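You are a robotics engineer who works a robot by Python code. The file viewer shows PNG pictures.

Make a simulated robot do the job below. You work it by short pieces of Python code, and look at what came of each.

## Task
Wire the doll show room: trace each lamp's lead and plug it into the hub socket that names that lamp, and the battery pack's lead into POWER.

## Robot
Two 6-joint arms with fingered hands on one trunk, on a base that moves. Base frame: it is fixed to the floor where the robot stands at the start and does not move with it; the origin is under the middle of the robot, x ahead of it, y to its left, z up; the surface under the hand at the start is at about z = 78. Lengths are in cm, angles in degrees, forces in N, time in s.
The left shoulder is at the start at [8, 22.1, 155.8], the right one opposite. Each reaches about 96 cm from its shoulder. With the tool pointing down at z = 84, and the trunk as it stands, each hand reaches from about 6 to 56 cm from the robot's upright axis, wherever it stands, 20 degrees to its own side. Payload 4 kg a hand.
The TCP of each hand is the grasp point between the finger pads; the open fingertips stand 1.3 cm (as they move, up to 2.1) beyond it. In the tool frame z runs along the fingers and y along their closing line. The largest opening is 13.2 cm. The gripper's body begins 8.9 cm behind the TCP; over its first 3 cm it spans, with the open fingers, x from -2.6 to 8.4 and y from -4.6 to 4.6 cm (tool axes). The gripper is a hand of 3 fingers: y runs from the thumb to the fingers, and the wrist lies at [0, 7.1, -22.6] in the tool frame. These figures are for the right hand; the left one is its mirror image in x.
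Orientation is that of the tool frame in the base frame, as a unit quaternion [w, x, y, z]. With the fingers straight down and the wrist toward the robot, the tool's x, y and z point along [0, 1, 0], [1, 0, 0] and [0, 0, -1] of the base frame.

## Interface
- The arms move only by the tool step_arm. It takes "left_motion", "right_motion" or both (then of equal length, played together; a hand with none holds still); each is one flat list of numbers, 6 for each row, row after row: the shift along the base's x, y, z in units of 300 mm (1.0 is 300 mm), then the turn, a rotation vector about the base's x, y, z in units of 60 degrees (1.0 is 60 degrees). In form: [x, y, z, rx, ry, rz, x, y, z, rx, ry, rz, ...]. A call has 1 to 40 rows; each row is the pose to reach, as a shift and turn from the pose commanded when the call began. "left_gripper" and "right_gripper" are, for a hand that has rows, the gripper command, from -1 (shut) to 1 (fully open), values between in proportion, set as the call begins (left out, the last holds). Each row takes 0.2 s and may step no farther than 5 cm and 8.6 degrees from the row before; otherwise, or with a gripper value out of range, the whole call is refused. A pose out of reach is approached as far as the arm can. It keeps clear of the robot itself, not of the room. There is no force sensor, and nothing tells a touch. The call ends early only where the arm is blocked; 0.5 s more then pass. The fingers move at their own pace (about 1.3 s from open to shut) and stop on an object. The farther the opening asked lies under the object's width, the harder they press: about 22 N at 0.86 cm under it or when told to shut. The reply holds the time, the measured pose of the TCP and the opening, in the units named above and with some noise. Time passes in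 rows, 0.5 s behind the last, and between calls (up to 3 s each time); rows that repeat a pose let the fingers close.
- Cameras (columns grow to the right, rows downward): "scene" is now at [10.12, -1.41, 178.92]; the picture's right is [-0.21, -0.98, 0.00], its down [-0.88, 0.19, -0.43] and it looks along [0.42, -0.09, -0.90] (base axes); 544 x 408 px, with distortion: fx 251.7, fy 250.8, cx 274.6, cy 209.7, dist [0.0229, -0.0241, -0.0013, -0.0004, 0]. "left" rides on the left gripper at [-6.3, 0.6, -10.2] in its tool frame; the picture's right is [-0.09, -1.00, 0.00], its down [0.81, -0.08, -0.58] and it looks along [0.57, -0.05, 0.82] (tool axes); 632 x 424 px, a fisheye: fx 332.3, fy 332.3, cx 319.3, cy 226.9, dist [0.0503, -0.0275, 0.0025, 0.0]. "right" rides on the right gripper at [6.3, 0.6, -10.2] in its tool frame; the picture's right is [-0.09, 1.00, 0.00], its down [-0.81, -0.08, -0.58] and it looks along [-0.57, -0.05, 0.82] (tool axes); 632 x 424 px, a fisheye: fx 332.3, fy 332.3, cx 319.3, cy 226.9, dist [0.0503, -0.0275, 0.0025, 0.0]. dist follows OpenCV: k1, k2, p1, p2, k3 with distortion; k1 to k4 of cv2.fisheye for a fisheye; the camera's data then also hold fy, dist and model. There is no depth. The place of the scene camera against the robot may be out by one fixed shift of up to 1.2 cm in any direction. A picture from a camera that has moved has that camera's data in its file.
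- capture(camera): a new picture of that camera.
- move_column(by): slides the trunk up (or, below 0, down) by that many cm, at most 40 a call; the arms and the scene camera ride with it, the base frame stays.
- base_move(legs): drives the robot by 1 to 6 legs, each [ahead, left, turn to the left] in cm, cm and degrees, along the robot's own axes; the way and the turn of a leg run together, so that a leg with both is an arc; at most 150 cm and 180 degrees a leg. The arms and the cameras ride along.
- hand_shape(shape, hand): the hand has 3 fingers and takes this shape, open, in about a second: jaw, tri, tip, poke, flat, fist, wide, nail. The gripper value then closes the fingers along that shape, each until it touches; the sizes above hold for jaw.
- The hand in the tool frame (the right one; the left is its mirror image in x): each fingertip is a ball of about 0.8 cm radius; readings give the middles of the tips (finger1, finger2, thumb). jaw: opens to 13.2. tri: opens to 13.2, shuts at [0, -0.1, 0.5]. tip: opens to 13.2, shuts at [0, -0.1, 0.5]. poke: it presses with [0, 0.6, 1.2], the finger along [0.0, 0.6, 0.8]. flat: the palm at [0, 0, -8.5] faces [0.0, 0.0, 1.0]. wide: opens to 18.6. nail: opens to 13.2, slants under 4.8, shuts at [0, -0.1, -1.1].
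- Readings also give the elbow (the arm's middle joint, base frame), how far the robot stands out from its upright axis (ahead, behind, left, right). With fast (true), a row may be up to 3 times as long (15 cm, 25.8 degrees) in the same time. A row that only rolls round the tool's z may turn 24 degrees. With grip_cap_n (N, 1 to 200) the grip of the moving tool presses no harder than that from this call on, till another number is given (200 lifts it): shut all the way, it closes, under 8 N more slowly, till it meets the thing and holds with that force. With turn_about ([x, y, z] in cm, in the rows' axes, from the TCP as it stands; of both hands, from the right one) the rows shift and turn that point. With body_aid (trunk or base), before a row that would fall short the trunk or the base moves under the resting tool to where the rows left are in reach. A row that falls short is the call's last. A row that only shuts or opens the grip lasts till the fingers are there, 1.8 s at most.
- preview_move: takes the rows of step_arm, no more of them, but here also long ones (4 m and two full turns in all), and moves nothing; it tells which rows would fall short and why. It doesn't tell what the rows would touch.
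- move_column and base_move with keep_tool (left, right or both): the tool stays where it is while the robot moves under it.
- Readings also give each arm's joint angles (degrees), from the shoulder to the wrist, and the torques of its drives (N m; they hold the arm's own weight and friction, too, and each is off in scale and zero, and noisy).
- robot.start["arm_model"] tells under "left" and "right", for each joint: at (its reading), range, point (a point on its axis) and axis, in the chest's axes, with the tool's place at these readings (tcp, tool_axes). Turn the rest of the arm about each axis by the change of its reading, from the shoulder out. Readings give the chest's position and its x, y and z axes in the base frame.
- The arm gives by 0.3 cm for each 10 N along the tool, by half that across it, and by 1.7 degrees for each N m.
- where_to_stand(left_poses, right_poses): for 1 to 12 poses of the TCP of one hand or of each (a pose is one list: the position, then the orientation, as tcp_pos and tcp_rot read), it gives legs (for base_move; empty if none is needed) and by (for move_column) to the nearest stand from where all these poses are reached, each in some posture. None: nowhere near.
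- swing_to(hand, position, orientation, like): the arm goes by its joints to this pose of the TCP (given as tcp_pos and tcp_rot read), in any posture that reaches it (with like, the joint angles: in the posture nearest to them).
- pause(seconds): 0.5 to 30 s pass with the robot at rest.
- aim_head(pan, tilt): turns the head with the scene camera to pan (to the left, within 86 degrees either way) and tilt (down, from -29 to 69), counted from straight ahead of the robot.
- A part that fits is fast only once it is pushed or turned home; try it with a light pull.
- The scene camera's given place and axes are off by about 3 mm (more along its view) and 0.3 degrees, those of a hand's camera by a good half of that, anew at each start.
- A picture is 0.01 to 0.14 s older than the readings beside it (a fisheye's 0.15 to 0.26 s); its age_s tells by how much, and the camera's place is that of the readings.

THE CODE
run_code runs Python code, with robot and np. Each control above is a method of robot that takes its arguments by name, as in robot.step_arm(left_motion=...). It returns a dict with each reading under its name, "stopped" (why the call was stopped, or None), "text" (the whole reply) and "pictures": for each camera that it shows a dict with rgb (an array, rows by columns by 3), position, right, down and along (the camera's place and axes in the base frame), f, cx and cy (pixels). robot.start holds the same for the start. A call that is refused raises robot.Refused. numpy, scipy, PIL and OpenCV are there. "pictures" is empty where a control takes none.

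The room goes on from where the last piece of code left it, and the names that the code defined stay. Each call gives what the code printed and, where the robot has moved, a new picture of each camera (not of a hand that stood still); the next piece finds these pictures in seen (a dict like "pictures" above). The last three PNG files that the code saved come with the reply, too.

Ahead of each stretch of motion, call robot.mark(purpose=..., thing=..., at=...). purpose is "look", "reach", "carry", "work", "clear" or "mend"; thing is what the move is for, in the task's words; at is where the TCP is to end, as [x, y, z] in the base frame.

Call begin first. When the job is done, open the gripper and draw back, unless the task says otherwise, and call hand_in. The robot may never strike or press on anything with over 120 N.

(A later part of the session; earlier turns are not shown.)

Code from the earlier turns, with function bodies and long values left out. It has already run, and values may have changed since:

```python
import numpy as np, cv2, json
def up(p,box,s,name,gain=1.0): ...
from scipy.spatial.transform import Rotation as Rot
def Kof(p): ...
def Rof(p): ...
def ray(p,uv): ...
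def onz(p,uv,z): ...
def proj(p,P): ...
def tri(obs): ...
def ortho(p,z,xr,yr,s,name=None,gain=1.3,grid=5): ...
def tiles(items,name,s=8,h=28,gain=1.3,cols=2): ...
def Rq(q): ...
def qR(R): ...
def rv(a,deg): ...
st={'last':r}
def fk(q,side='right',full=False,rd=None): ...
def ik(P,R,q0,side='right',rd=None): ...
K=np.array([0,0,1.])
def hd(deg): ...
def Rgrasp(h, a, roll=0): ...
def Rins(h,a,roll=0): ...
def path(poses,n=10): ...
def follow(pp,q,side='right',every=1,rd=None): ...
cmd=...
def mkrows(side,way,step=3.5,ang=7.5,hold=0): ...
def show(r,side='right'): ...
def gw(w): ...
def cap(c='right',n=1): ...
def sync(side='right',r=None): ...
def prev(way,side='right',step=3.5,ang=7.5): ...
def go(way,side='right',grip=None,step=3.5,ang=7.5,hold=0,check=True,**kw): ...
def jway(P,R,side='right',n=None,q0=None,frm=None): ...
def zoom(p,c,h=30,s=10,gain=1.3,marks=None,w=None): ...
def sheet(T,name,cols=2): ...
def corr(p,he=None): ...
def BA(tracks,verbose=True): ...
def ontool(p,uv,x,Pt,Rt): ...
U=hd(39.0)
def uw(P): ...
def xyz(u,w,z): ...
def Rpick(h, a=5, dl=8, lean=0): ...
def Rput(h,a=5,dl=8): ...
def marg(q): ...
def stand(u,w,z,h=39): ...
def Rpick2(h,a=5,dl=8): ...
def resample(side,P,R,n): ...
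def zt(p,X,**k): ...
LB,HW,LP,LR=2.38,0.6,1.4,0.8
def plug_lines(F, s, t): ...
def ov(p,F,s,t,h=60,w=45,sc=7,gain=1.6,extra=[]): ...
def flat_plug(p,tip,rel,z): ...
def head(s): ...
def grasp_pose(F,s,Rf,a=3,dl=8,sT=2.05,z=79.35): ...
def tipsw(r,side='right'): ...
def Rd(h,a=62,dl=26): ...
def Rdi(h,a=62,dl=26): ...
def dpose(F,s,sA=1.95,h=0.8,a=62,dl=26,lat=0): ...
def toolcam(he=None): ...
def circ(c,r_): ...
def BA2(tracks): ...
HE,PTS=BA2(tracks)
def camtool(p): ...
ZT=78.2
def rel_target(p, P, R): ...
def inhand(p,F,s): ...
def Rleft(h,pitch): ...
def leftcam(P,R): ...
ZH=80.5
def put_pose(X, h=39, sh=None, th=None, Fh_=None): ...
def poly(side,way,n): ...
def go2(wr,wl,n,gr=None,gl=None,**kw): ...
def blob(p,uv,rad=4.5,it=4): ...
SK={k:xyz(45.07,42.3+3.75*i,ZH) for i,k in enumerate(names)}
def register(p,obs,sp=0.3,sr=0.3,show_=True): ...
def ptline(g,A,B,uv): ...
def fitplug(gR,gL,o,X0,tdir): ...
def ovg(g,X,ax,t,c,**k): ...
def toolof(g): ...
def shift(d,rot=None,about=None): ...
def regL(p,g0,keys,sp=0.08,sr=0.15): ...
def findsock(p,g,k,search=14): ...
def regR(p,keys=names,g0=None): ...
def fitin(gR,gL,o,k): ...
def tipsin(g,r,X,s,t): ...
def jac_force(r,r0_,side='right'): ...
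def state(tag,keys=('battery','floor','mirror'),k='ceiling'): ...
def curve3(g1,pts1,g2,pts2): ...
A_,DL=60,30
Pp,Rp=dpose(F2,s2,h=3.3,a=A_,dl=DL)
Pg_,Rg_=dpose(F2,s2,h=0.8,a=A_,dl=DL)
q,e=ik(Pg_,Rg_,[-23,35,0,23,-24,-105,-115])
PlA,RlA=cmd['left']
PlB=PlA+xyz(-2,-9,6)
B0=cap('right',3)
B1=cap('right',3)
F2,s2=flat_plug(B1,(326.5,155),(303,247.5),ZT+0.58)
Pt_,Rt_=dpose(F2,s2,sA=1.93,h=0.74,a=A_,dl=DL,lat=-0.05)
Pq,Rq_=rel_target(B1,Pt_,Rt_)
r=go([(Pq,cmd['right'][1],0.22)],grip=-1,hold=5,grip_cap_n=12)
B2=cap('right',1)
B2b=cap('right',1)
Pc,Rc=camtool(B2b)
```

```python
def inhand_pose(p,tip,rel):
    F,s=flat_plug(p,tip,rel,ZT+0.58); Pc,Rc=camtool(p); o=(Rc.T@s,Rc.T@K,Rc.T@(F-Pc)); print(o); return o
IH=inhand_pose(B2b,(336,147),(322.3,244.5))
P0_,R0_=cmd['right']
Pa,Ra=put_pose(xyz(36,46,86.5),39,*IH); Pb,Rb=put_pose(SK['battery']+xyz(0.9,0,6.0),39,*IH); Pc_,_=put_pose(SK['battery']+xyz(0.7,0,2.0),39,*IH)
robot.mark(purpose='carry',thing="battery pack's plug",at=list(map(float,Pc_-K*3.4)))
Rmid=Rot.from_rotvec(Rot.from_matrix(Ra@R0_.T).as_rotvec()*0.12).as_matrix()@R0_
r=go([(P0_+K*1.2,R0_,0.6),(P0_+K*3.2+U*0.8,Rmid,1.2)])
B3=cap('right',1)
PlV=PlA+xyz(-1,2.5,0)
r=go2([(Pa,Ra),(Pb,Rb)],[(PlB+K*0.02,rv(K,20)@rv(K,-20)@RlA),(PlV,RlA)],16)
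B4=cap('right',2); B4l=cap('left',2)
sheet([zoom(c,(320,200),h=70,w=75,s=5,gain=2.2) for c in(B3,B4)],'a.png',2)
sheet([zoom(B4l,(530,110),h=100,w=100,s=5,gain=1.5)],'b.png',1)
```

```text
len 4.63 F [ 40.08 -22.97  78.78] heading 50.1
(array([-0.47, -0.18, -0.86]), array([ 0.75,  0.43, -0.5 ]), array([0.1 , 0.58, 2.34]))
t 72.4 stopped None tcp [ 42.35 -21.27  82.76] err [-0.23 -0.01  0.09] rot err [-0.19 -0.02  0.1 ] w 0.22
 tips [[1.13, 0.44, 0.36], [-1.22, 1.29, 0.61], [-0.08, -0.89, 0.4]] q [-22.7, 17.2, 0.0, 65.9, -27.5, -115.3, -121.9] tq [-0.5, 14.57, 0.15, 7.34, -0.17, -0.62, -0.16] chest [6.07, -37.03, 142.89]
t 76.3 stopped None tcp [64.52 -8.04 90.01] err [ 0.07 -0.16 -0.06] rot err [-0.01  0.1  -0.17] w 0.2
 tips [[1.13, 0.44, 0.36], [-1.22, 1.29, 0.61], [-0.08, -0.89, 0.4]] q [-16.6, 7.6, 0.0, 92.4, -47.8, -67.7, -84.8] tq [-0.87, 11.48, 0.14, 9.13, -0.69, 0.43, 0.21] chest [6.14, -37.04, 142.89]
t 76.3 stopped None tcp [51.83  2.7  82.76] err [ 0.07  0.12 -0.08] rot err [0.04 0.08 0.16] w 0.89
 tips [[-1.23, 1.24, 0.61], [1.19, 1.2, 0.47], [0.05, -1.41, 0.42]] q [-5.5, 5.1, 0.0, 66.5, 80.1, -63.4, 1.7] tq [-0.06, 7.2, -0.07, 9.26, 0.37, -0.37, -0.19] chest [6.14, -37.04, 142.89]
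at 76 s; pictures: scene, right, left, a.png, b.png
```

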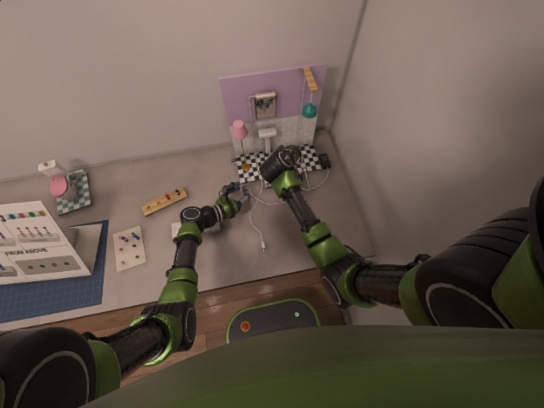

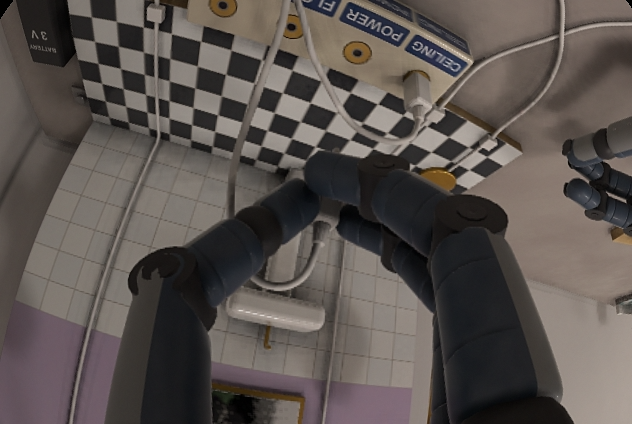

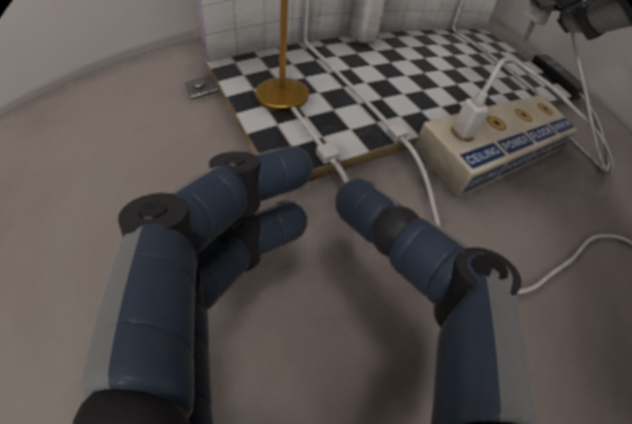

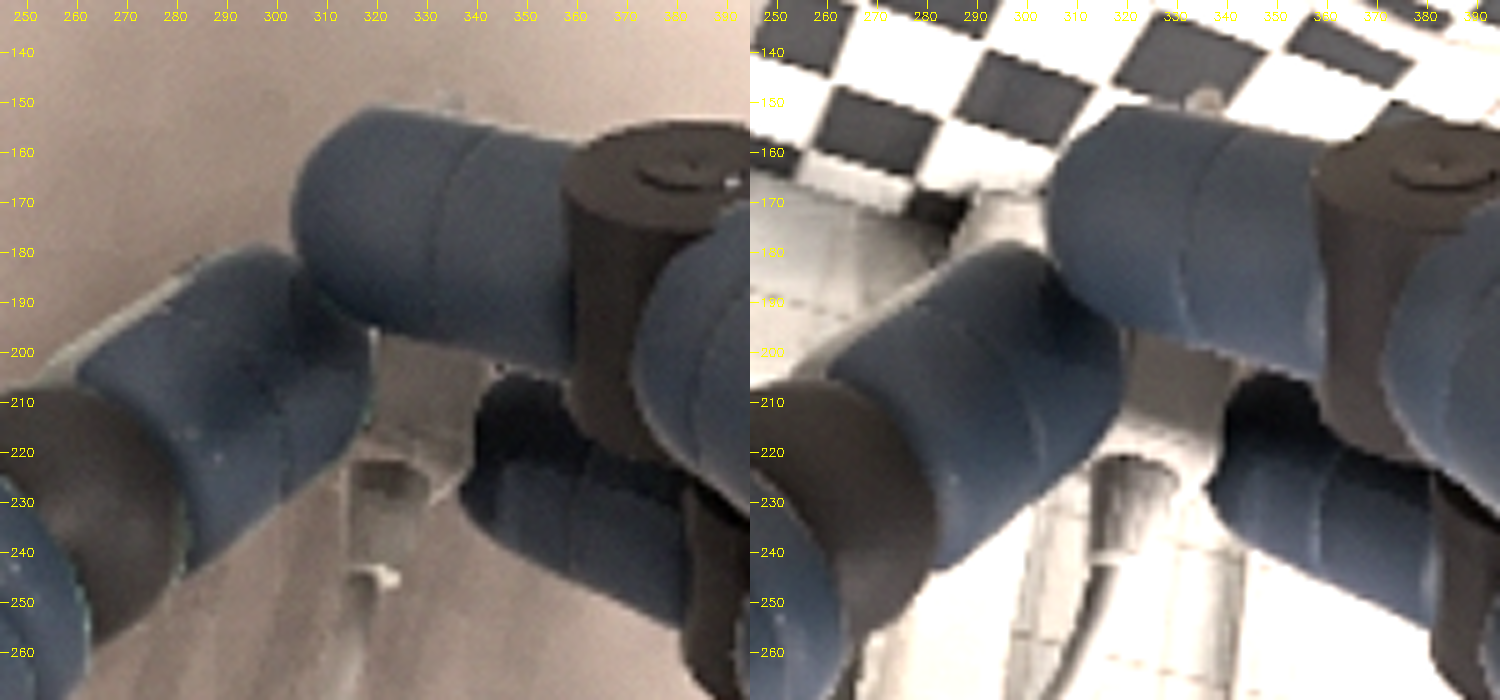

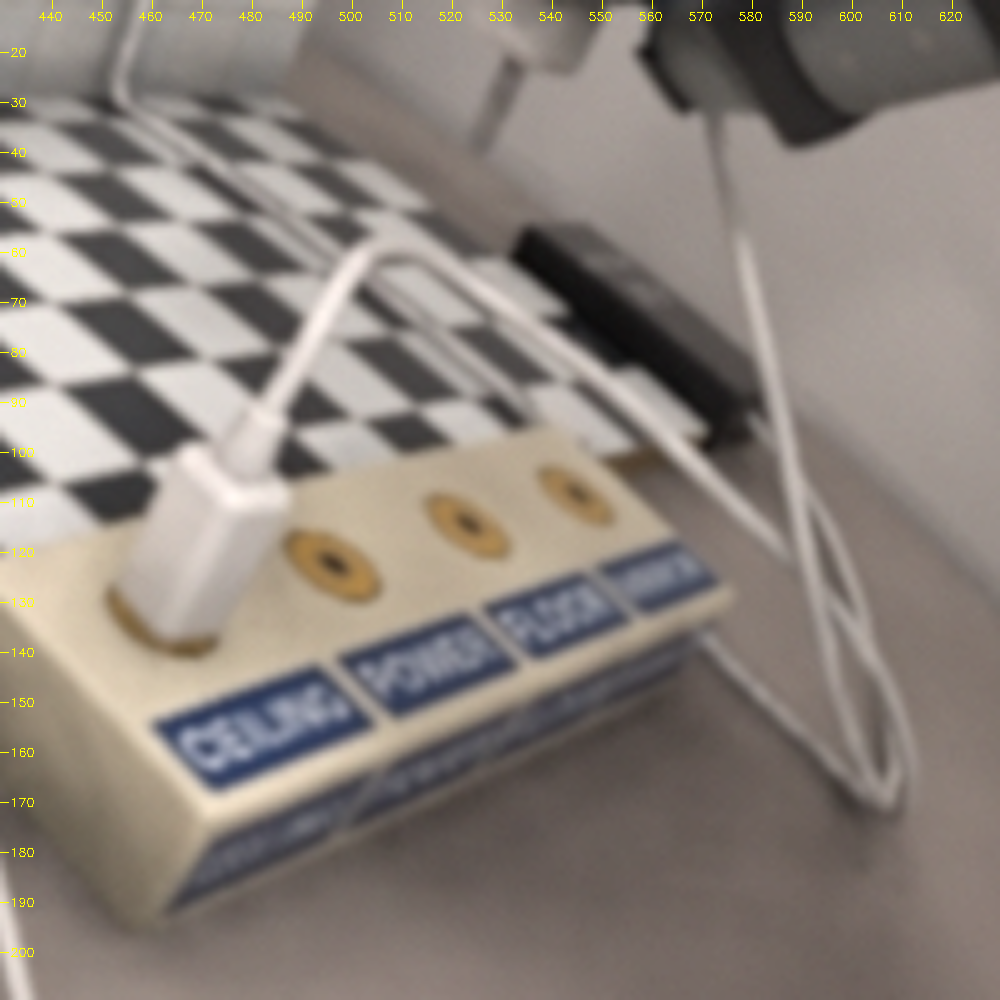

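```python
HEL=np.array([-0.4,0,-0.39,-0.37,-0.33,0.03])
def regLnew(p,keys,extra=None):
    g=corr(p,HEL); obs={k:findsock(p,g,k,8) for k in keys}; obs.update(extra or {})
    print({k:np.round(v,1).tolist() for k,v in obs.items()}); return register(g,obs,0.25,0.2)
gL=regLnew(B4l,['battery','floor','mirror'],{'c_bl':(460,154),'c_fl':(472.7,168),'c_fr':(504.5,154.3),'c_br':(493,141.7)})
gR=regR(B4,['battery','mirror'])
arc=curve3(gR,[(405,138),(385,143),(355,128),(342,113),(330,95),(310,50),(299,10)],gL,[(482,92),(492,75),(500,63),(508,58.5),(516,61),(530,70),(550,85),(570,103),(588,121)])
X,s_,t_=fitplug(gR,gL,dict(Rrel=(318,242),Rtip=(335.6,147.3),Ltip=(525.7,40.3),Lpin=(532.3,23)),SK['battery']+K*6,-U)
print('tip - socket',uw(X-SK['battery']))
```

```text
{'battery': [496.2, 122.3], 'floor': [523.3, 114.3], 'mirror': [545.1, 108.3], 'c_bl': [460, 154], 'c_fl': [472.7, 168.0], 'c_fr': [504.5, 154.3], 'c_br': [493.0, 141.7]}
reg [ 0.08 -0.02 -0.07 -0.   -0.07 -0.15] res 1.17
{'battery': [357.0, 52.9], 'mirror': [222.5, 5.0]}
reg [-0.11  0.07 -0.08 -0.01 -0.06  0.02] res 0.03
(405, 138) [495.  70.] [45.3 43.  85.1]
(405, 138) [521.  64.] [44.4 43.7 86.1]
(355, 128) [500.  64.] [46.4 45.2 84.6]
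(355, 128) [514.  60.] [45.7 45.5 85.3]
(342, 113) [493.  73.] [46.9 45.8 83.5]
(342, 113) [524.  66.] [45.4 46.3 85.1]
(330, 95) [486.  86.] [47.4 46.5 81.9]
(330, 95) [534.  73.] [44.9 47.2 84.8]
(310, 50) [557.  91.] [43.4 48.8 84.3]
(299, 10) [575. 108.] [42.  49.8 83.9]
tip [46.03 46.22 86.62] lean top to +u,+w deg [1.  1.6] sd [0.03 0.03 0.03] [1.09 0.63] res [-0.   1.  -0.5  0.3 -1.5  1.1  1.2  0.1  0.7]
tip - socket [0.96 0.17 6.12]
at 76 s; pictures: none, as the robot has not moved
```

```python
tc=toolcam()
def ont(uv,x):
    d=ray(tc,uv)[0]; o=tc['position']; return o+d*(x-o[0])/d[0]
print('B DIP',ont((381,164),2.1),'edge',ont((357,165),2.1),'B PIP',ont((476,212),2.25),'T DIP',ont((258,230),0),'T PIP',ont((158,266),1.1))
def handpts(Pc,Rc):
    ch={'A':[(-1.2,1.25,0.55,.8),(-1.2,3.1,-0.95,1.05),(-1.2,4.4,-4.0,1.25)],'B':[(1.2,0.4,0.35,.8),(1.2,2.35,-1.05,1.05),(1.2,3.9,-4.2,1.25)],'T':[(0,-0.9,0.35,.87),(0,-2.3,-1.2,.95),(0,-4.2,-4.1,1.25)]}
    out={}
    for k,c in ch.items():
        c=np.array(c); L=np.vstack([np.linspace(a,b,10) for a,b in zip(c[:-1],c[1:])]); out[k]=(L[:,:3]@Rc.T+Pc,L[:,3])
    return out
def clear_to(Pc,Rc,k):
    res={}
    for n,(P,rad) in handpts(Pc,Rc).items():
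        d=uw(P-SK[k]); hor=np.maximum(np.hypot(d[:,0],d[:,1])-0.72,0); ver=np.maximum(d[:,2]-2.4,0)
        hor2=np.maximum(np.hypot(d[:,0],d[:,1])-0.38,0); ver2=np.maximum(d[:,2]-3.2,0)
        res[n]=round(float(np.min(np.minimum(np.hypot(hor,ver),np.hypot(hor2,ver2))-rad)),2)
    return res
Pc,Rc=toolof(gR); IH=(Rc.T@s_,Rc.T@t_,Rc.T@(X+s_*LP-Pc)); print(IH)
for h in(39,47,55):
    P_,R_=put_pose(SK['battery']-K*LP,h,*IH); print(h,clear_to(P_,R_,'ceiling'),{n:round(float((p[:,2]-rad).min()-ZH),2) for n,(p,rad) in handpts(P_,R_).items()})
```

```text
B DIP [ 2.1   2.02 -1.37] edge [ 2.1   1.32 -1.33] B PIP [ 2.25  3.67 -4.4 ] T DIP [ 0.   -2.02 -1.22] T PIP [ 1.1  -4.11 -4.11]
(array([-0.47, -0.21, -0.86]), array([ 0.74,  0.43, -0.52]), array([0.05, 0.51, 2.47]))
39 {'A': 0.45, 'B': 2.7, 'T': 3.5} {'A': 1.28, 'B': 0.49, 'T': 1.26}
47 {'A': 0.8, 'B': 3.1, 'T': 3.54} {'A': 1.28, 'B': 0.49, 'T': 1.26}
55 {'A': 1.12, 'B': 3.44, 'T': 3.56} {'A': 1.28, 'B': 0.49, 'T': 1.26}
at 76 s; pictures: none, as the robot has not moved
```

```python
def put_cmd(g,IH,Xt,h):
    # command that brings the pin tip to Xt (hub frame) as the registered picture g sees the hand
    Pc,Rc=toolof(g); P,R=put_pose(Xt,h,*IH); return cmd['right'][0]+(P-Pc),R@Rc.T@cmd['right'][1]
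w1=put_cmd(gR,IH,SK['battery']+xyz(2.3,0,5.3),42); w2=put_cmd(gR,IH,SK['battery']+xyz(2.2,0,2.2),46); w3=put_cmd(gR,IH,SK['battery']+xyz(0,0,1.2),46)
r=go([w1,w2,w3],step=1.0)
B5=cap('right',2); B5l=cap('left',4)
sheet([zoom(B5,(322,180),h=90,w=90,s=5,gain=1.8),zoom(B5l,(505,100),h=45,w=45,s=10,gain=1.6)],'a.png',2)
```

```text
t 78.5 stopped None tcp [63.52 -8.56 85.22] err [-0.1  -0.2   0.07] rot err [ 0.05  0.14 -0.23] w 0.22
 tips [[1.17, 0.51, 0.37], [-1.22, 1.29, 0.61], [-0.08, -0.89, 0.4]] q [-15.8, 4.6, 0.0, 87.3, -49.3, -56.1, -83.5] tq [-0.78, 11.5, -0.21, 8.1, -0.63, 0.26, 0.1] chest [6.05, -37.04, 142.83]
at 79 s; pictures: scene, right, a.png
```

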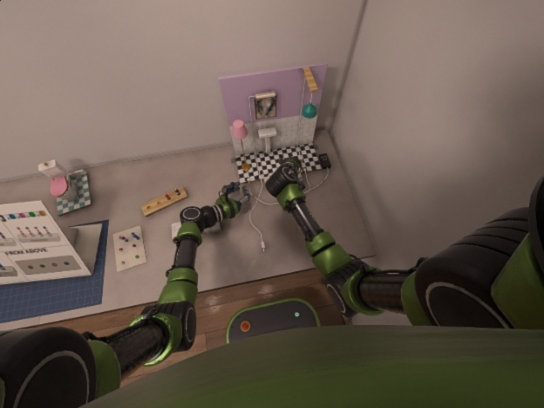

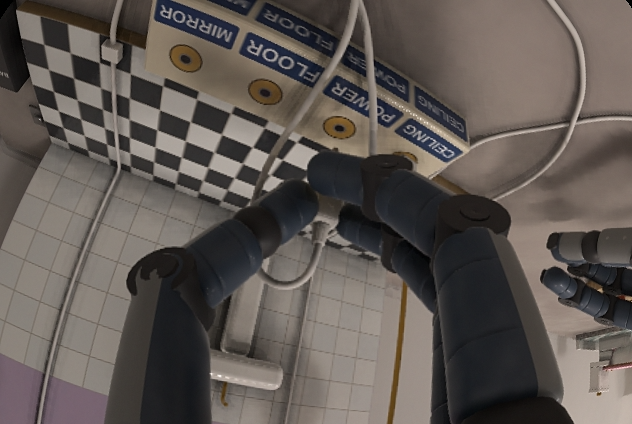

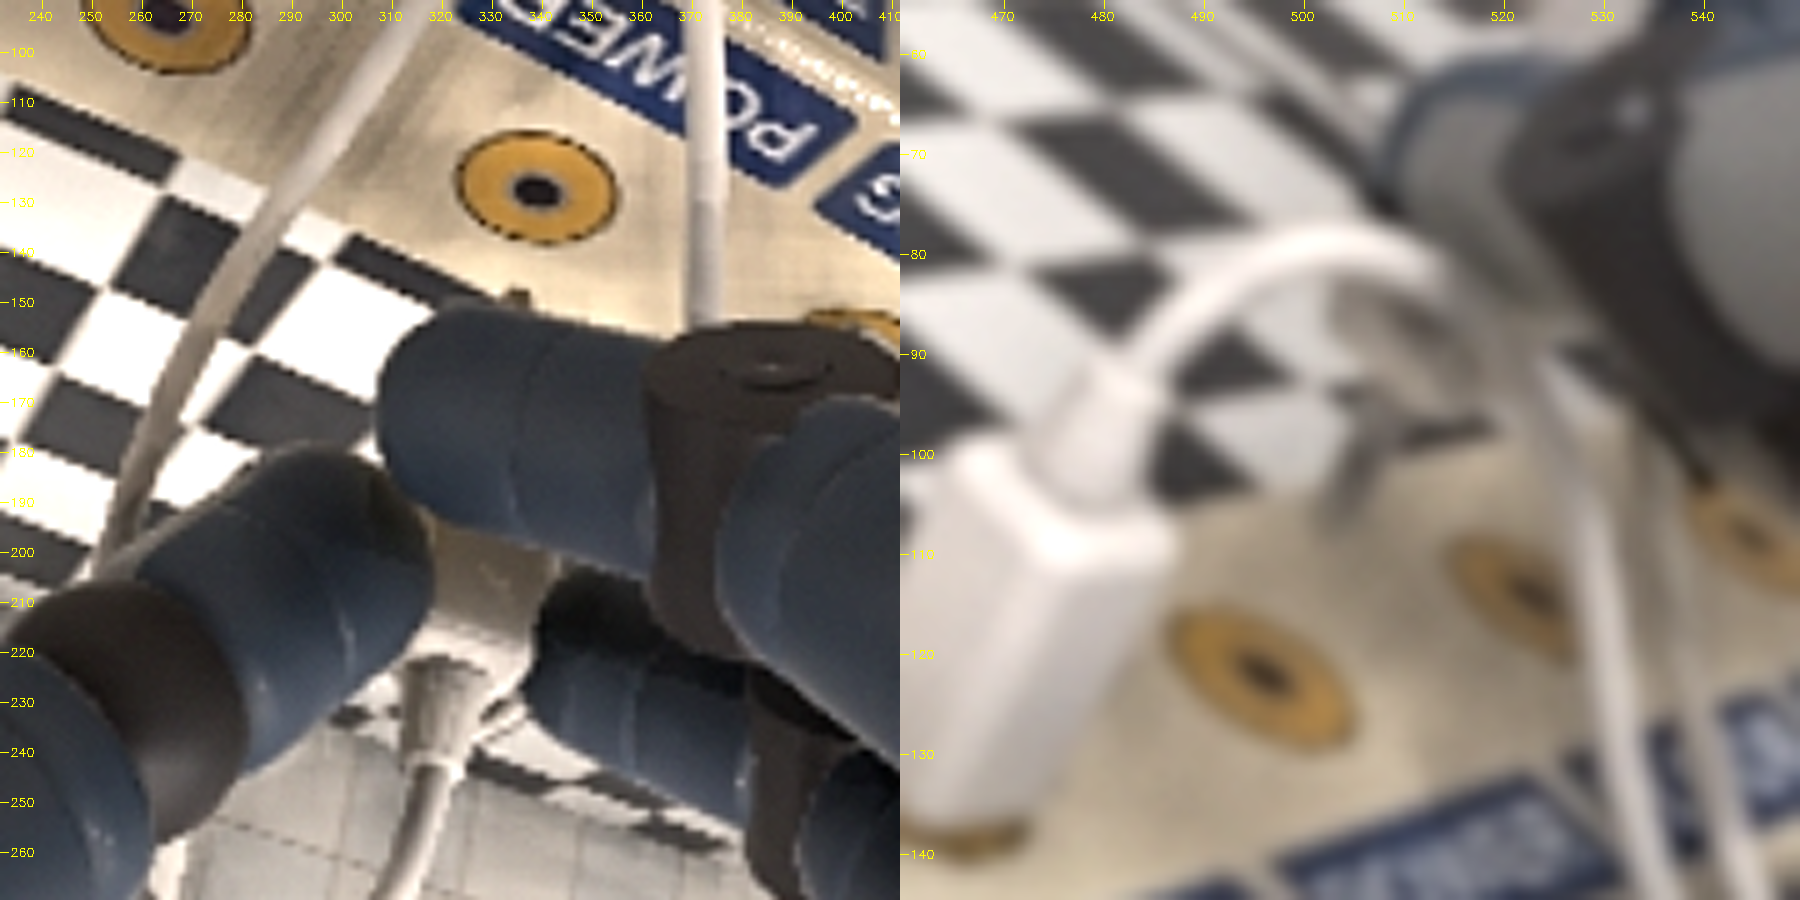

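```python
gR=regR(B5,['battery','floor','mirror']); gL5=regL(B5l,gL,['battery'])
X,s_,t_=fitplug(gR,gL5,dict(Rrel=(318.3,242.3),Rtip=(335,147),Ltip=(502.7,108),Lpin=(507.7,96)),SK['battery']+K*1.2,-hd(46))
print('tip - socket',uw(X-SK['battery']))
Pc,Rc=toolof(gR); IH=(Rc.T@s_,Rc.T@t_,Rc.T@(X+s_*LP-Pc)); tipsin(gR,r,X,s_,t_)
r=go([put_cmd(gR,IH,SK['battery']+K*0.7,46),put_cmd(gR,IH,SK['battery']+K*0.25,46)])
B6=cap('right',2); B6l=cap('left',4)
sheet([zoom(B6,(330,160),h=45,w=45,s=10,gain=1.8),zoom(B6l,(500,110),h=30,w=30,s=15,gain=1.6)],'a.png',2)
```

```text
{'battery': [338.9, 128.0], 'floor': [264.7, 92.6], 'mirror': [185.0, 58.9]}
reg [-0.18  0.16  0.05 -0.05 -0.03 -0.02] res 0.05
{'battery': [496.0, 122.0]}
reg [ 0.01  0.01 -0.   -0.01  0.01  0.01] res 0.01
tip [45.17 46.06 81.63] lean top to +u,+w deg [ 0.8 -0.8] sd [0.03 0.03 0.03] [1.16 0.74] res [-0.2  0.7 -0.9  0.8 -1.5  1.5  1.3  0.  -0.4]
tip - socket [0.1  0.01 1.13]
tips B,A,T (s,t,lat) [[1.3, 2.07, 0.66], [2.11, 0.51, -1.15], [2.17, 0.54, 1.32]] B above hub 3.07
t 79.3 stopped None tcp [63.58 -8.64 84.28] err [ 0.05 -0.15  0.04] rot err [ 0.18 -0.11 -0.13] w 0.22
 tips [[1.17, 0.51, 0.37], [-1.22, 1.29, 0.61], [-0.08, -0.89, 0.4]] q [-15.6, 4.0, 0.0, 86.3, -50.3, -54.0, -80.9] tq [-0.51, 10.32, 0.0, 8.31, -0.55, 0.4, 0.03] chest [6.05, -37.04, 142.83]
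at 79 s; pictures: scene, right, a.png
```

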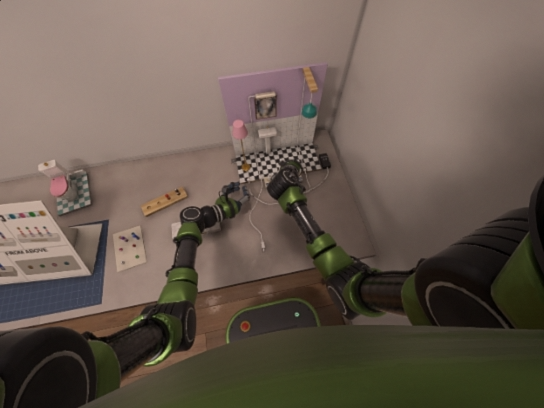

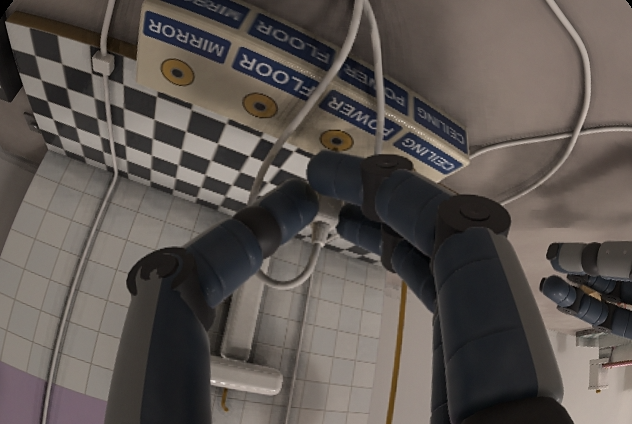

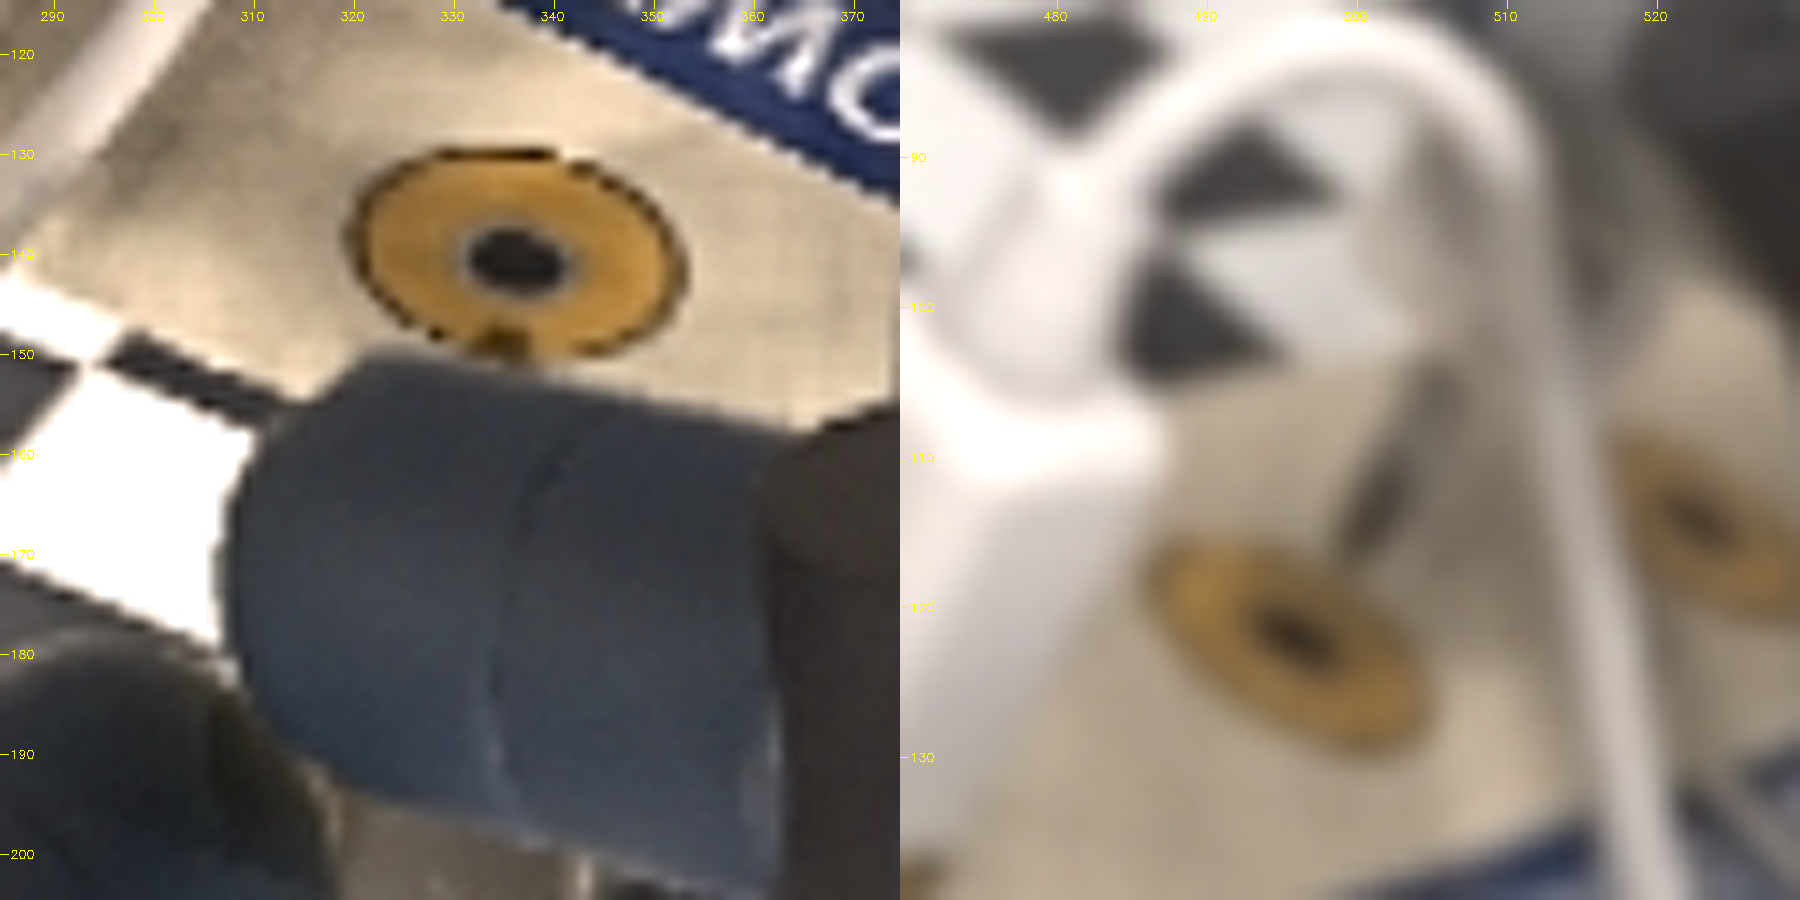

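```python
gR=regR(B6,['battery','floor','mirror']); gL6=regL(B6l,gL5,['battery','floor'])
X,s_,t_=fitplug(gR,gL6,dict(Rrel=(318.3,242.3),Rtip=(334.8,147),Ltip=(499.5,117.7),Lpin=(505,105)),SK['battery']+K*.3,-hd(46))
d=uw(X-SK['battery']); print('tip - socket',d)
T0=list(np.array(r['right_joint torques']))
robot.mark(purpose='work',thing="battery pack's plug into POWER",at=list(map(float,cmd['right'][0]-K*1.75)))
lat=xyz(-d[0],-d[1],0)
r=go([shift(lat-K*0.15),shift(lat-K*(d[2]+0.7))+(0.22,)])
def look(k,keys,tag=''):
    p=cap('right',1); g=regR(p,list(keys)); Pc,Rc=toolof(g); Xn=Pc+Rc@(IH[2]-IH[0]*LP)
    print(tag,'force',uw(jac_force(st['last'],T0)),'tip if no slip',uw(Xn-SK[k])); return g
g1=look('battery',['floor','mirror']); B7l=cap('left',3)
sheet([zoom(g1,(322,200),h=70,w=70,s=6,gain=1.8),zoom(B7l,(505,110),h=35,w=35,s=12,gain=1.6)],'a.png',2)
```

```text
{'battery': [336.1, 140.7], 'floor': [259.6, 106.3], 'mirror': [176.7, 72.8]}
reg [-0.25  0.2  -0.07 -0.08 -0.01  0.03] res 0.16
{'battery': [496.0, 122.0], 'floor': [522.6, 114.2]}
reg [-0.02  0.   -0.01  0.01  0.04  0.02] res 0.21
tip [45.05 46.09 80.89] lean top to +u,+w deg [ 0.4 -0.3] sd [0.03 0.03 0.03] [1.19 0.74] res [-0.1  0.7 -0.4 -0.  -1.5  0.5  1.2  0.  -0.1]
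tip - socket [-0.02  0.04  0.39]
t 81.1 stopped None tcp [63.47 -8.47 83.28] err [-0.05 -0.02  0.12] rot err [ 0.27 -0.04 -0.1 ] w 0.15
 tips [[1.21, 0.17, 0.33], [-1.22, 1.29, 0.61], [-0.02, -0.66, 0.24]] q [-15.7, 4.3, 0.0, 84.1, -51.4, -52.9, -79.0] tq [-0.6, 10.2, -0.38, 7.0, -0.33, 0.28, 0.01] chest [6.02, -37.06, 142.83]
{'floor': [250.2, 124.7], 'mirror': [162.5, 90.3]}
reg [-0.13 -0.03  0.02  0.01 -0.02 -0.03] res 0.02
 force [ 2.32 -0.21 -3.53] tip if no slip [ 0.14 -0.09 -0.8 ]
at 81 s; pictures: scene, right, a.png
```

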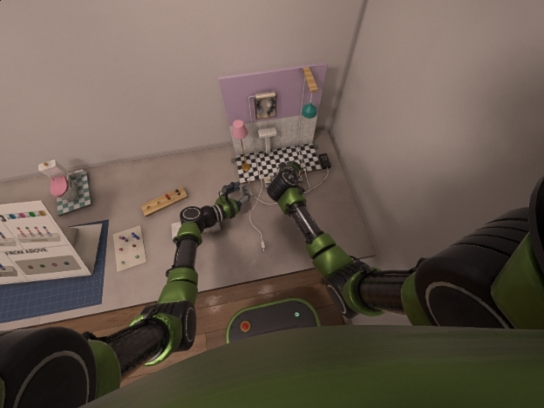

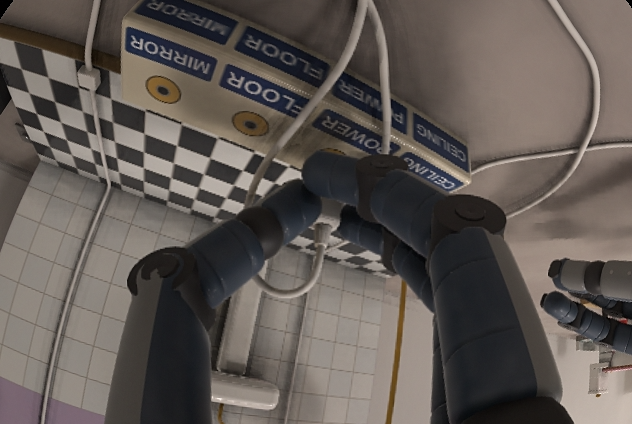

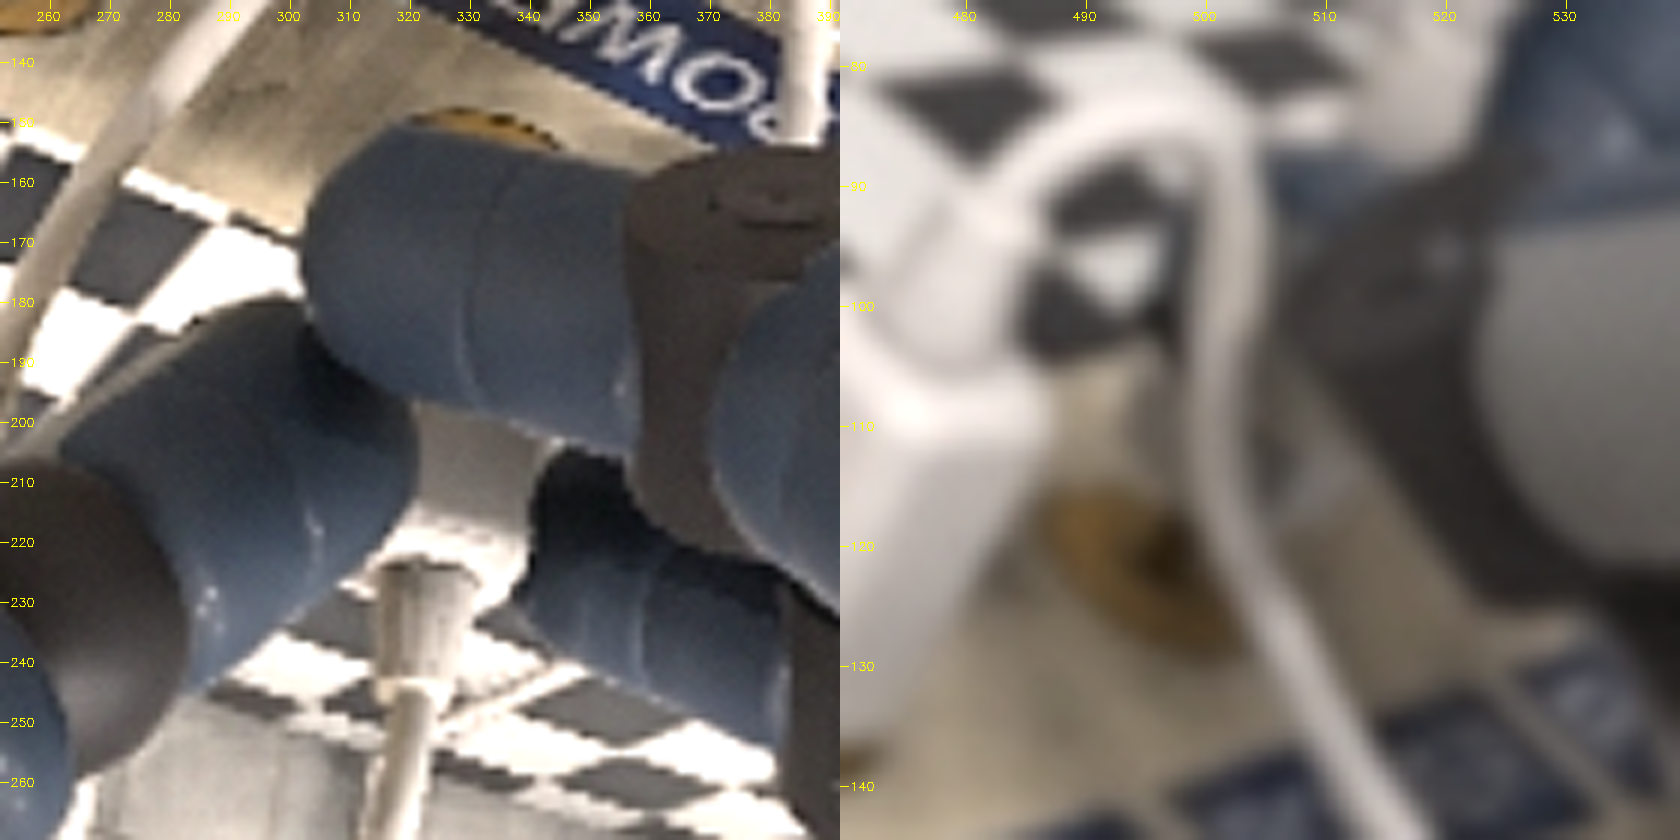

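```python
X,s_,t_=fitin(g1,gL6,dict(Rrel=(320.7,244.5)),'battery')
r=go([shift(xyz(-0.1,0.17,-0.15)),shift(xyz(-0.1,0.17,-1.3))+(0.2,)])
g2=look('battery',['floor','mirror']); B8l=cap('left',3)
sheet([zoom(g2,(322,200),h=70,w=70,s=6,gain=1.8),zoom(B8l,(505,110),h=35,w=35,s=12,gain=1.6)],'a.png',2)
```

```text
depth 0.70 lean [-0.9 -1.9] res [-0.  -0.  -0.2 -0.4]
t 82.7 stopped None tcp [63.5  -8.57 82.52] err [-0.05  0.07  0.66] rot err [ 0.72 -0.29 -0.  ] w 0.19
 tips [[1.21, 0.17, 0.33], [-1.22, 1.29, 0.61], [-0.02, -0.66, 0.24]] q [-15.5, 4.4, 0.0, 82.4, -52.4, -51.4, -77.2] tq [-1.23, 5.64, -0.39, 2.5, 0.13, -0.52, -0.5] chest [6.02, -37.28, 142.94]
{'floor': [246.1, 139.5], 'mirror': [156.7, 104.9]}
reg [-0.11  0.14 -0.15  0.   -0.02 -0.08] res 0.03
 force [  2.06  -0.16 -12.26] tip if no slip [ 0.02 -0.04 -1.44]
at 83 s; pictures: scene, right, a.png
```

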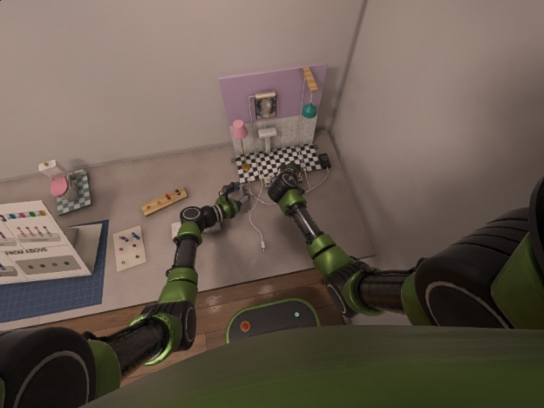

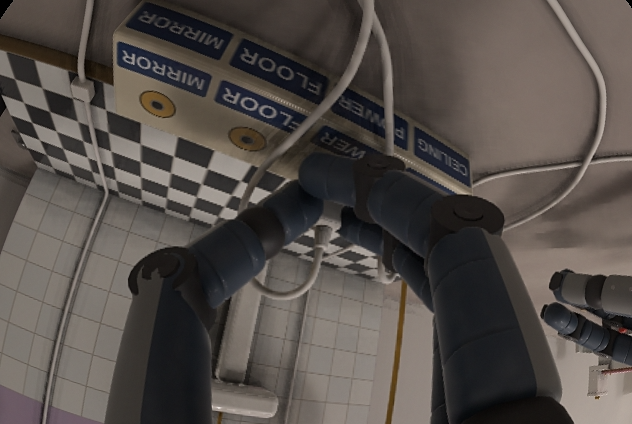

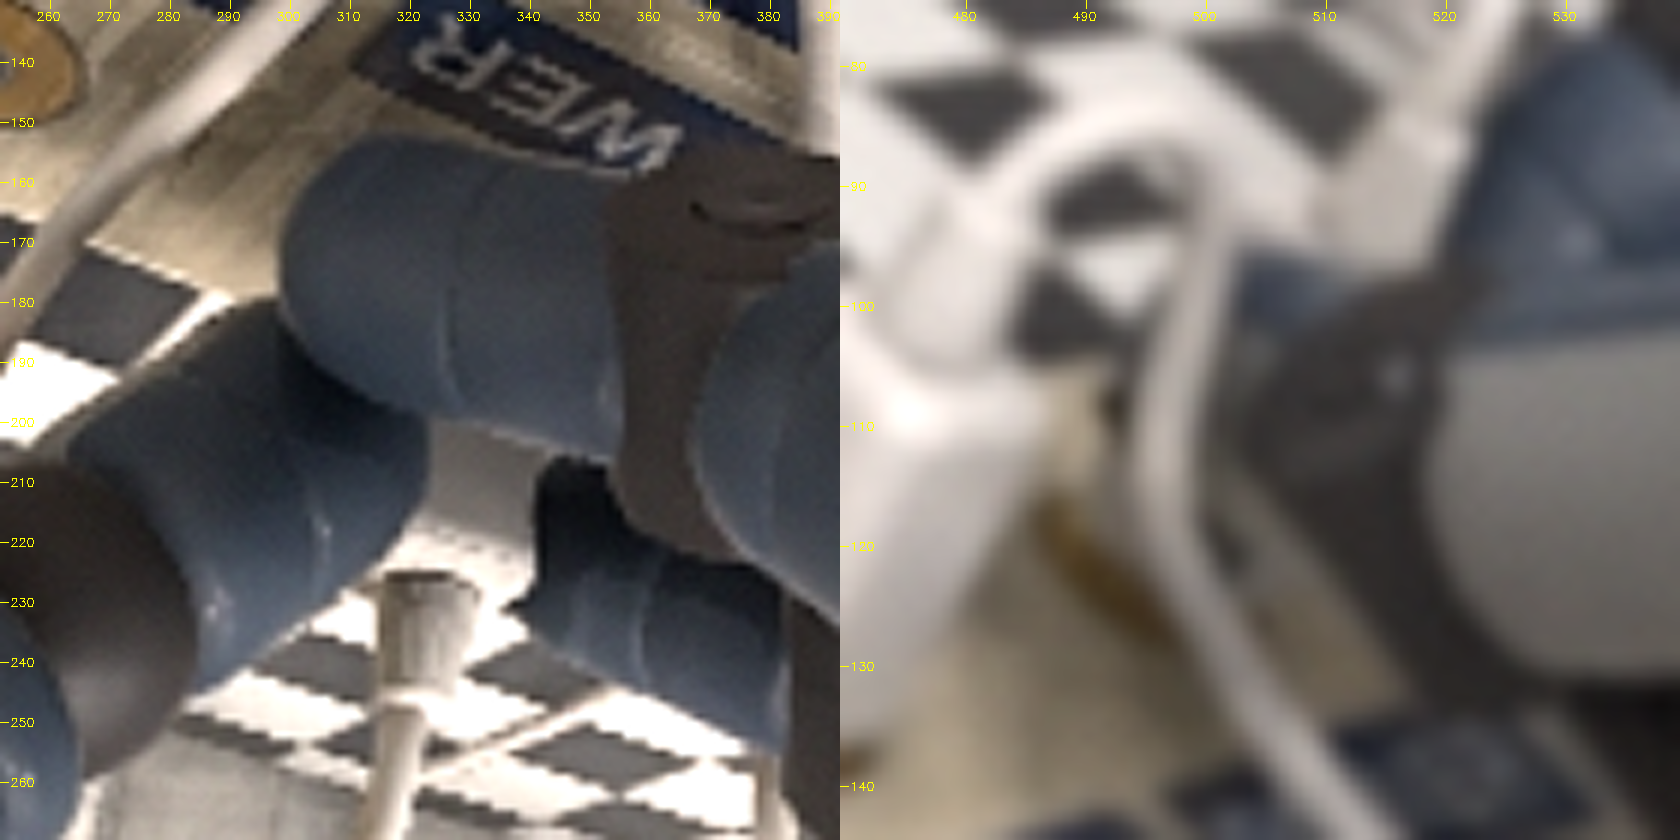

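```python
gl=dict(gL6); gl['rgb']=B8l['rgb']
X,s_,t_=fitin(g2,gl,dict(Rrel=(321,246.3),Lrel=(517,85.5)),'battery')
r=go([shift(K*-0.25)],step=0.13); g3=look('battery',['floor','mirror'],'pressed'); B9l=cap('left',2)
r=go([shift(K*1.12)],step=0.3); g4=look('battery',['floor','mirror'],'pulled'); B10l=cap('left',2)
sheet([zoom(g,(322,210),h=50,w=45,s=6,gain=1.8) for g in(g2,g3,g4)]+[zoom(p,(505,105),h=30,w=27,s=10,gain=1.5) for p in(B8l,B9l,B10l)],'a.png',3)
```

```text
depth 1.28 lean [-2.4 -2. ] res [-0.3  0.4 -0.3  1.  -0.5 -0.4]
t 83.2 stopped None tcp [63.57 -8.61 82.31] err [0.02 0.03 0.7 ] rot err [ 0.72 -0.29 -0.  ] w 0.19
 tips [[1.21, 0.17, 0.33], [-1.22, 1.29, 0.61], [-0.02, -0.66, 0.24]] q [-15.4, 4.5, 0.0, 82.0, -52.6, -51.2, -76.9] tq [-0.5, 4.47, 0.02, 1.68, 0.42, -0.65, -0.68] chest [6.04, -37.27, 142.92]
{'floor': [245.9, 141.7], 'mirror': [155.3, 106.8]}
reg [-0.08  0.07 -0.1  -0.01 -0.03  0.  ] res 0.01
pressed force [  2.15   0.13 -14.36] tip if no slip [ 0.12 -0.02 -1.61]
t 84.5 stopped None tcp [63.56 -8.69 82.67] err [ 0.01 -0.05 -0.06] rot err [ 0.24 -0.05 -0.01] w 0.16
 tips [[1.18, 0.31, 0.31], [-1.21, 1.44, 0.51], [-0.02, -0.66, 0.24]] q [-15.5, 4.4, 0.0, 83.0, -51.9, -52.1, -78.2] tq [-0.24, 9.58, 0.32, 8.75, -0.88, -0.05, -0.06] chest [6.14, -37.09, 142.83]
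{'floor': [248.0, 139.2], 'mirror': [158.2, 104.3]}
reg [-0.17  0.06  0.19 -0.03 -0.02  0.  ] res 0.03
pulled force [-3.39  1.37  2.76] tip if no slip [ 0.08  0.03 -1.45]
at 84 s; pictures: scene, a.png
```

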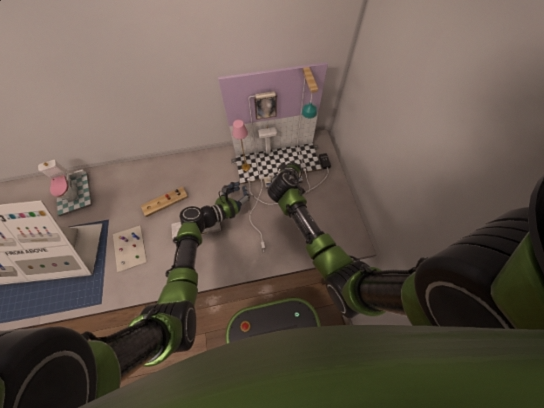

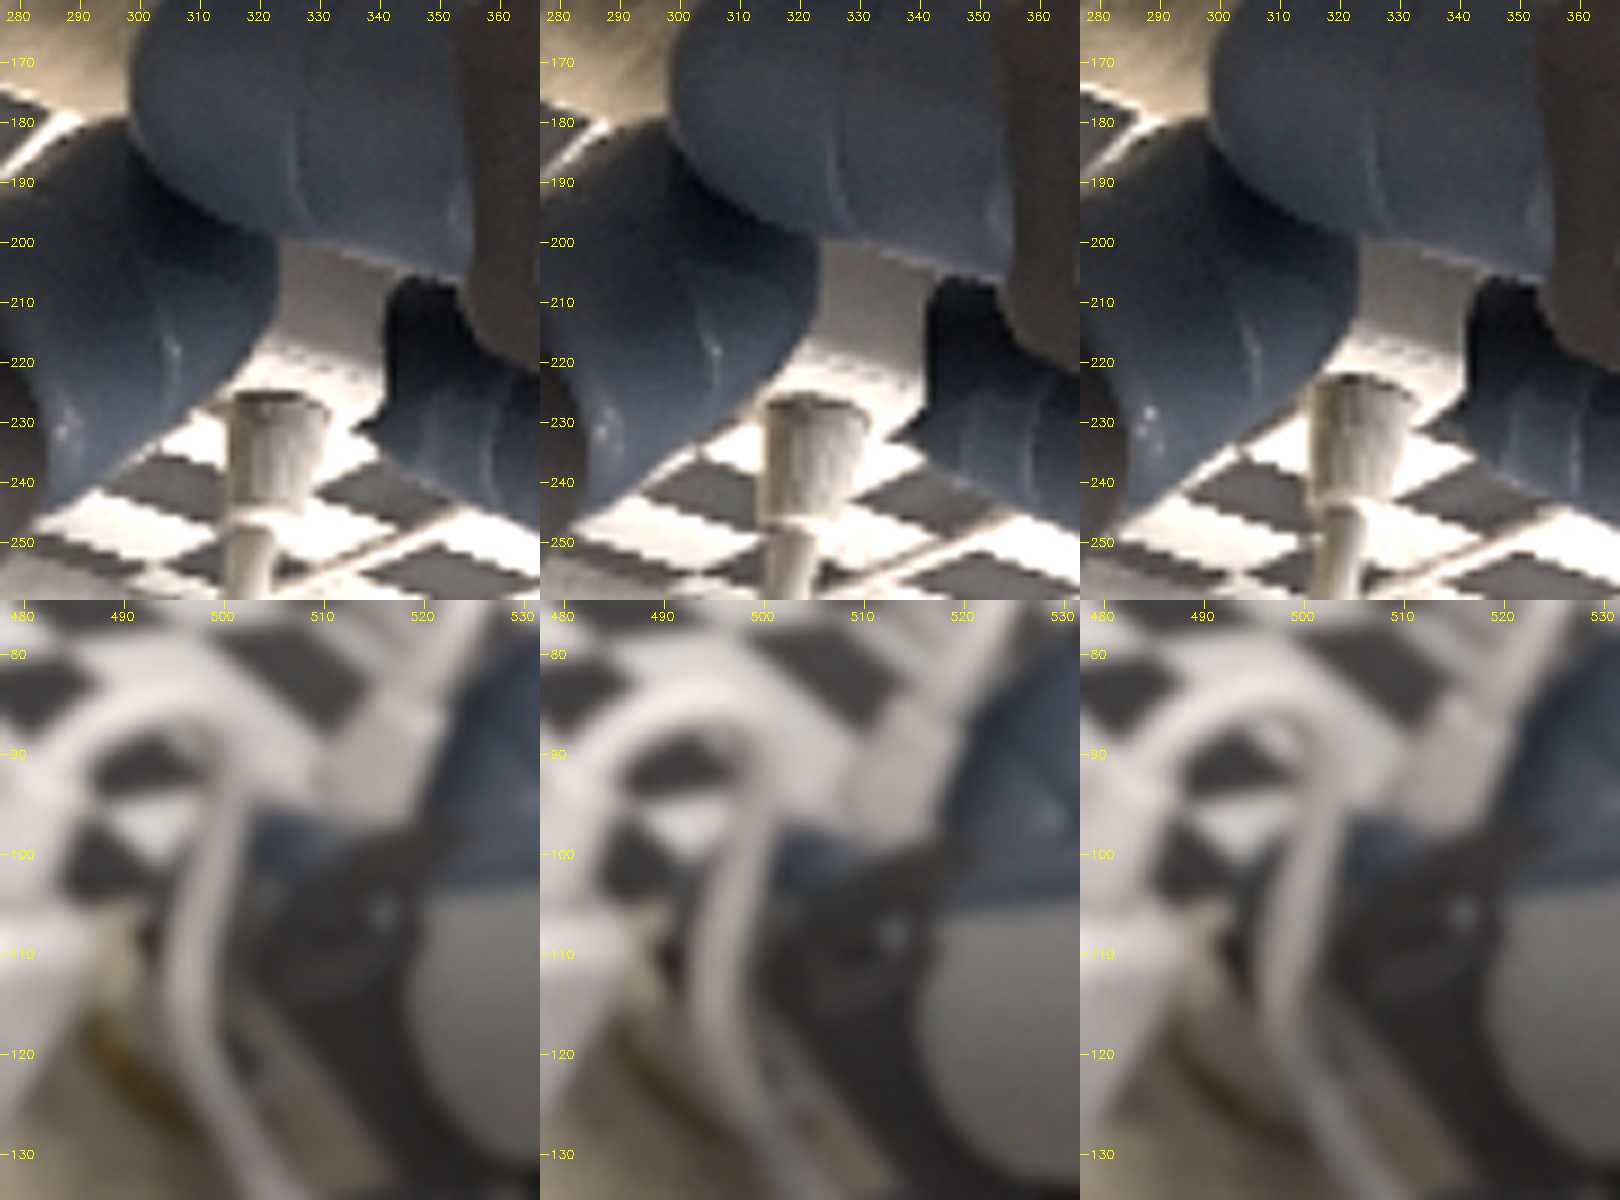

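```python
P0_,R0_=cmd['right']; bk=-hd(46)
robot.mark(purpose='clear',thing="battery pack's plug",at=list(map(float,P0_+bk*7+K*5)))
r=go([(P0_-K*0.1,R0_),(P0_-K*0.1,R0_),(P0_+bk*1.8+K*1.0,R0_,1.1),(P0_+bk*6+K*6,R0_,2.2)],grip=gw(2.0))
H1=cap('right',3); H1l=cap('left',4); H1s=cap('scene',3)
gR=regR(H1,['floor','mirror']); gl=regL(H1l,gL6,['mirror'])
def both(g,c,**k): return zoom(g,c,marks=[proj(g,l) for n in done for l in plug_lines(SK[n],K,-U)],**k)
done=['ceiling','battery']
sheet([zoom(H1l,(520,110),h=75,w=100,s=7,gain=1.5)],'a.png',1)
up(H1,(0,0,632,424),2.2,'b.png',1.6)
up(H1s,(215,110,375,270),6,'c.png',1.4)
```

```text
t 86.5 stopped None tcp [ 59.32 -12.99  88.8 ] err [-0.06 -0.03  0.07] rot err [ 0.18 -0.11 -0.13] w 1.99
 tips [[1.21, 1.83, 0.48], [-1.2, 1.89, 0.5], [0.01, -2.0, 0.38]] q [-17.0, -5.3, 0.0, 103.8, -47.1, -60.5, -87.2] tq [-0.91, 8.69, -0.1, 9.01, -0.41, 0.4, 0.01] chest [6.07, -37.16, 142.84]
{'floor': [257.7, 117.1], 'mirror': [203.3, 94.6]}
reg [-0.27 -0.01 -0.03  0.02 -0.08 -0.06] res 0.03
{'mirror': [544.4, 108.2]}
reg [ 0.01  0.   -0.01  0.    0.02  0.01] res 0.01
at 86 s; pictures: scene, right, a.png, b.png, c.png
```

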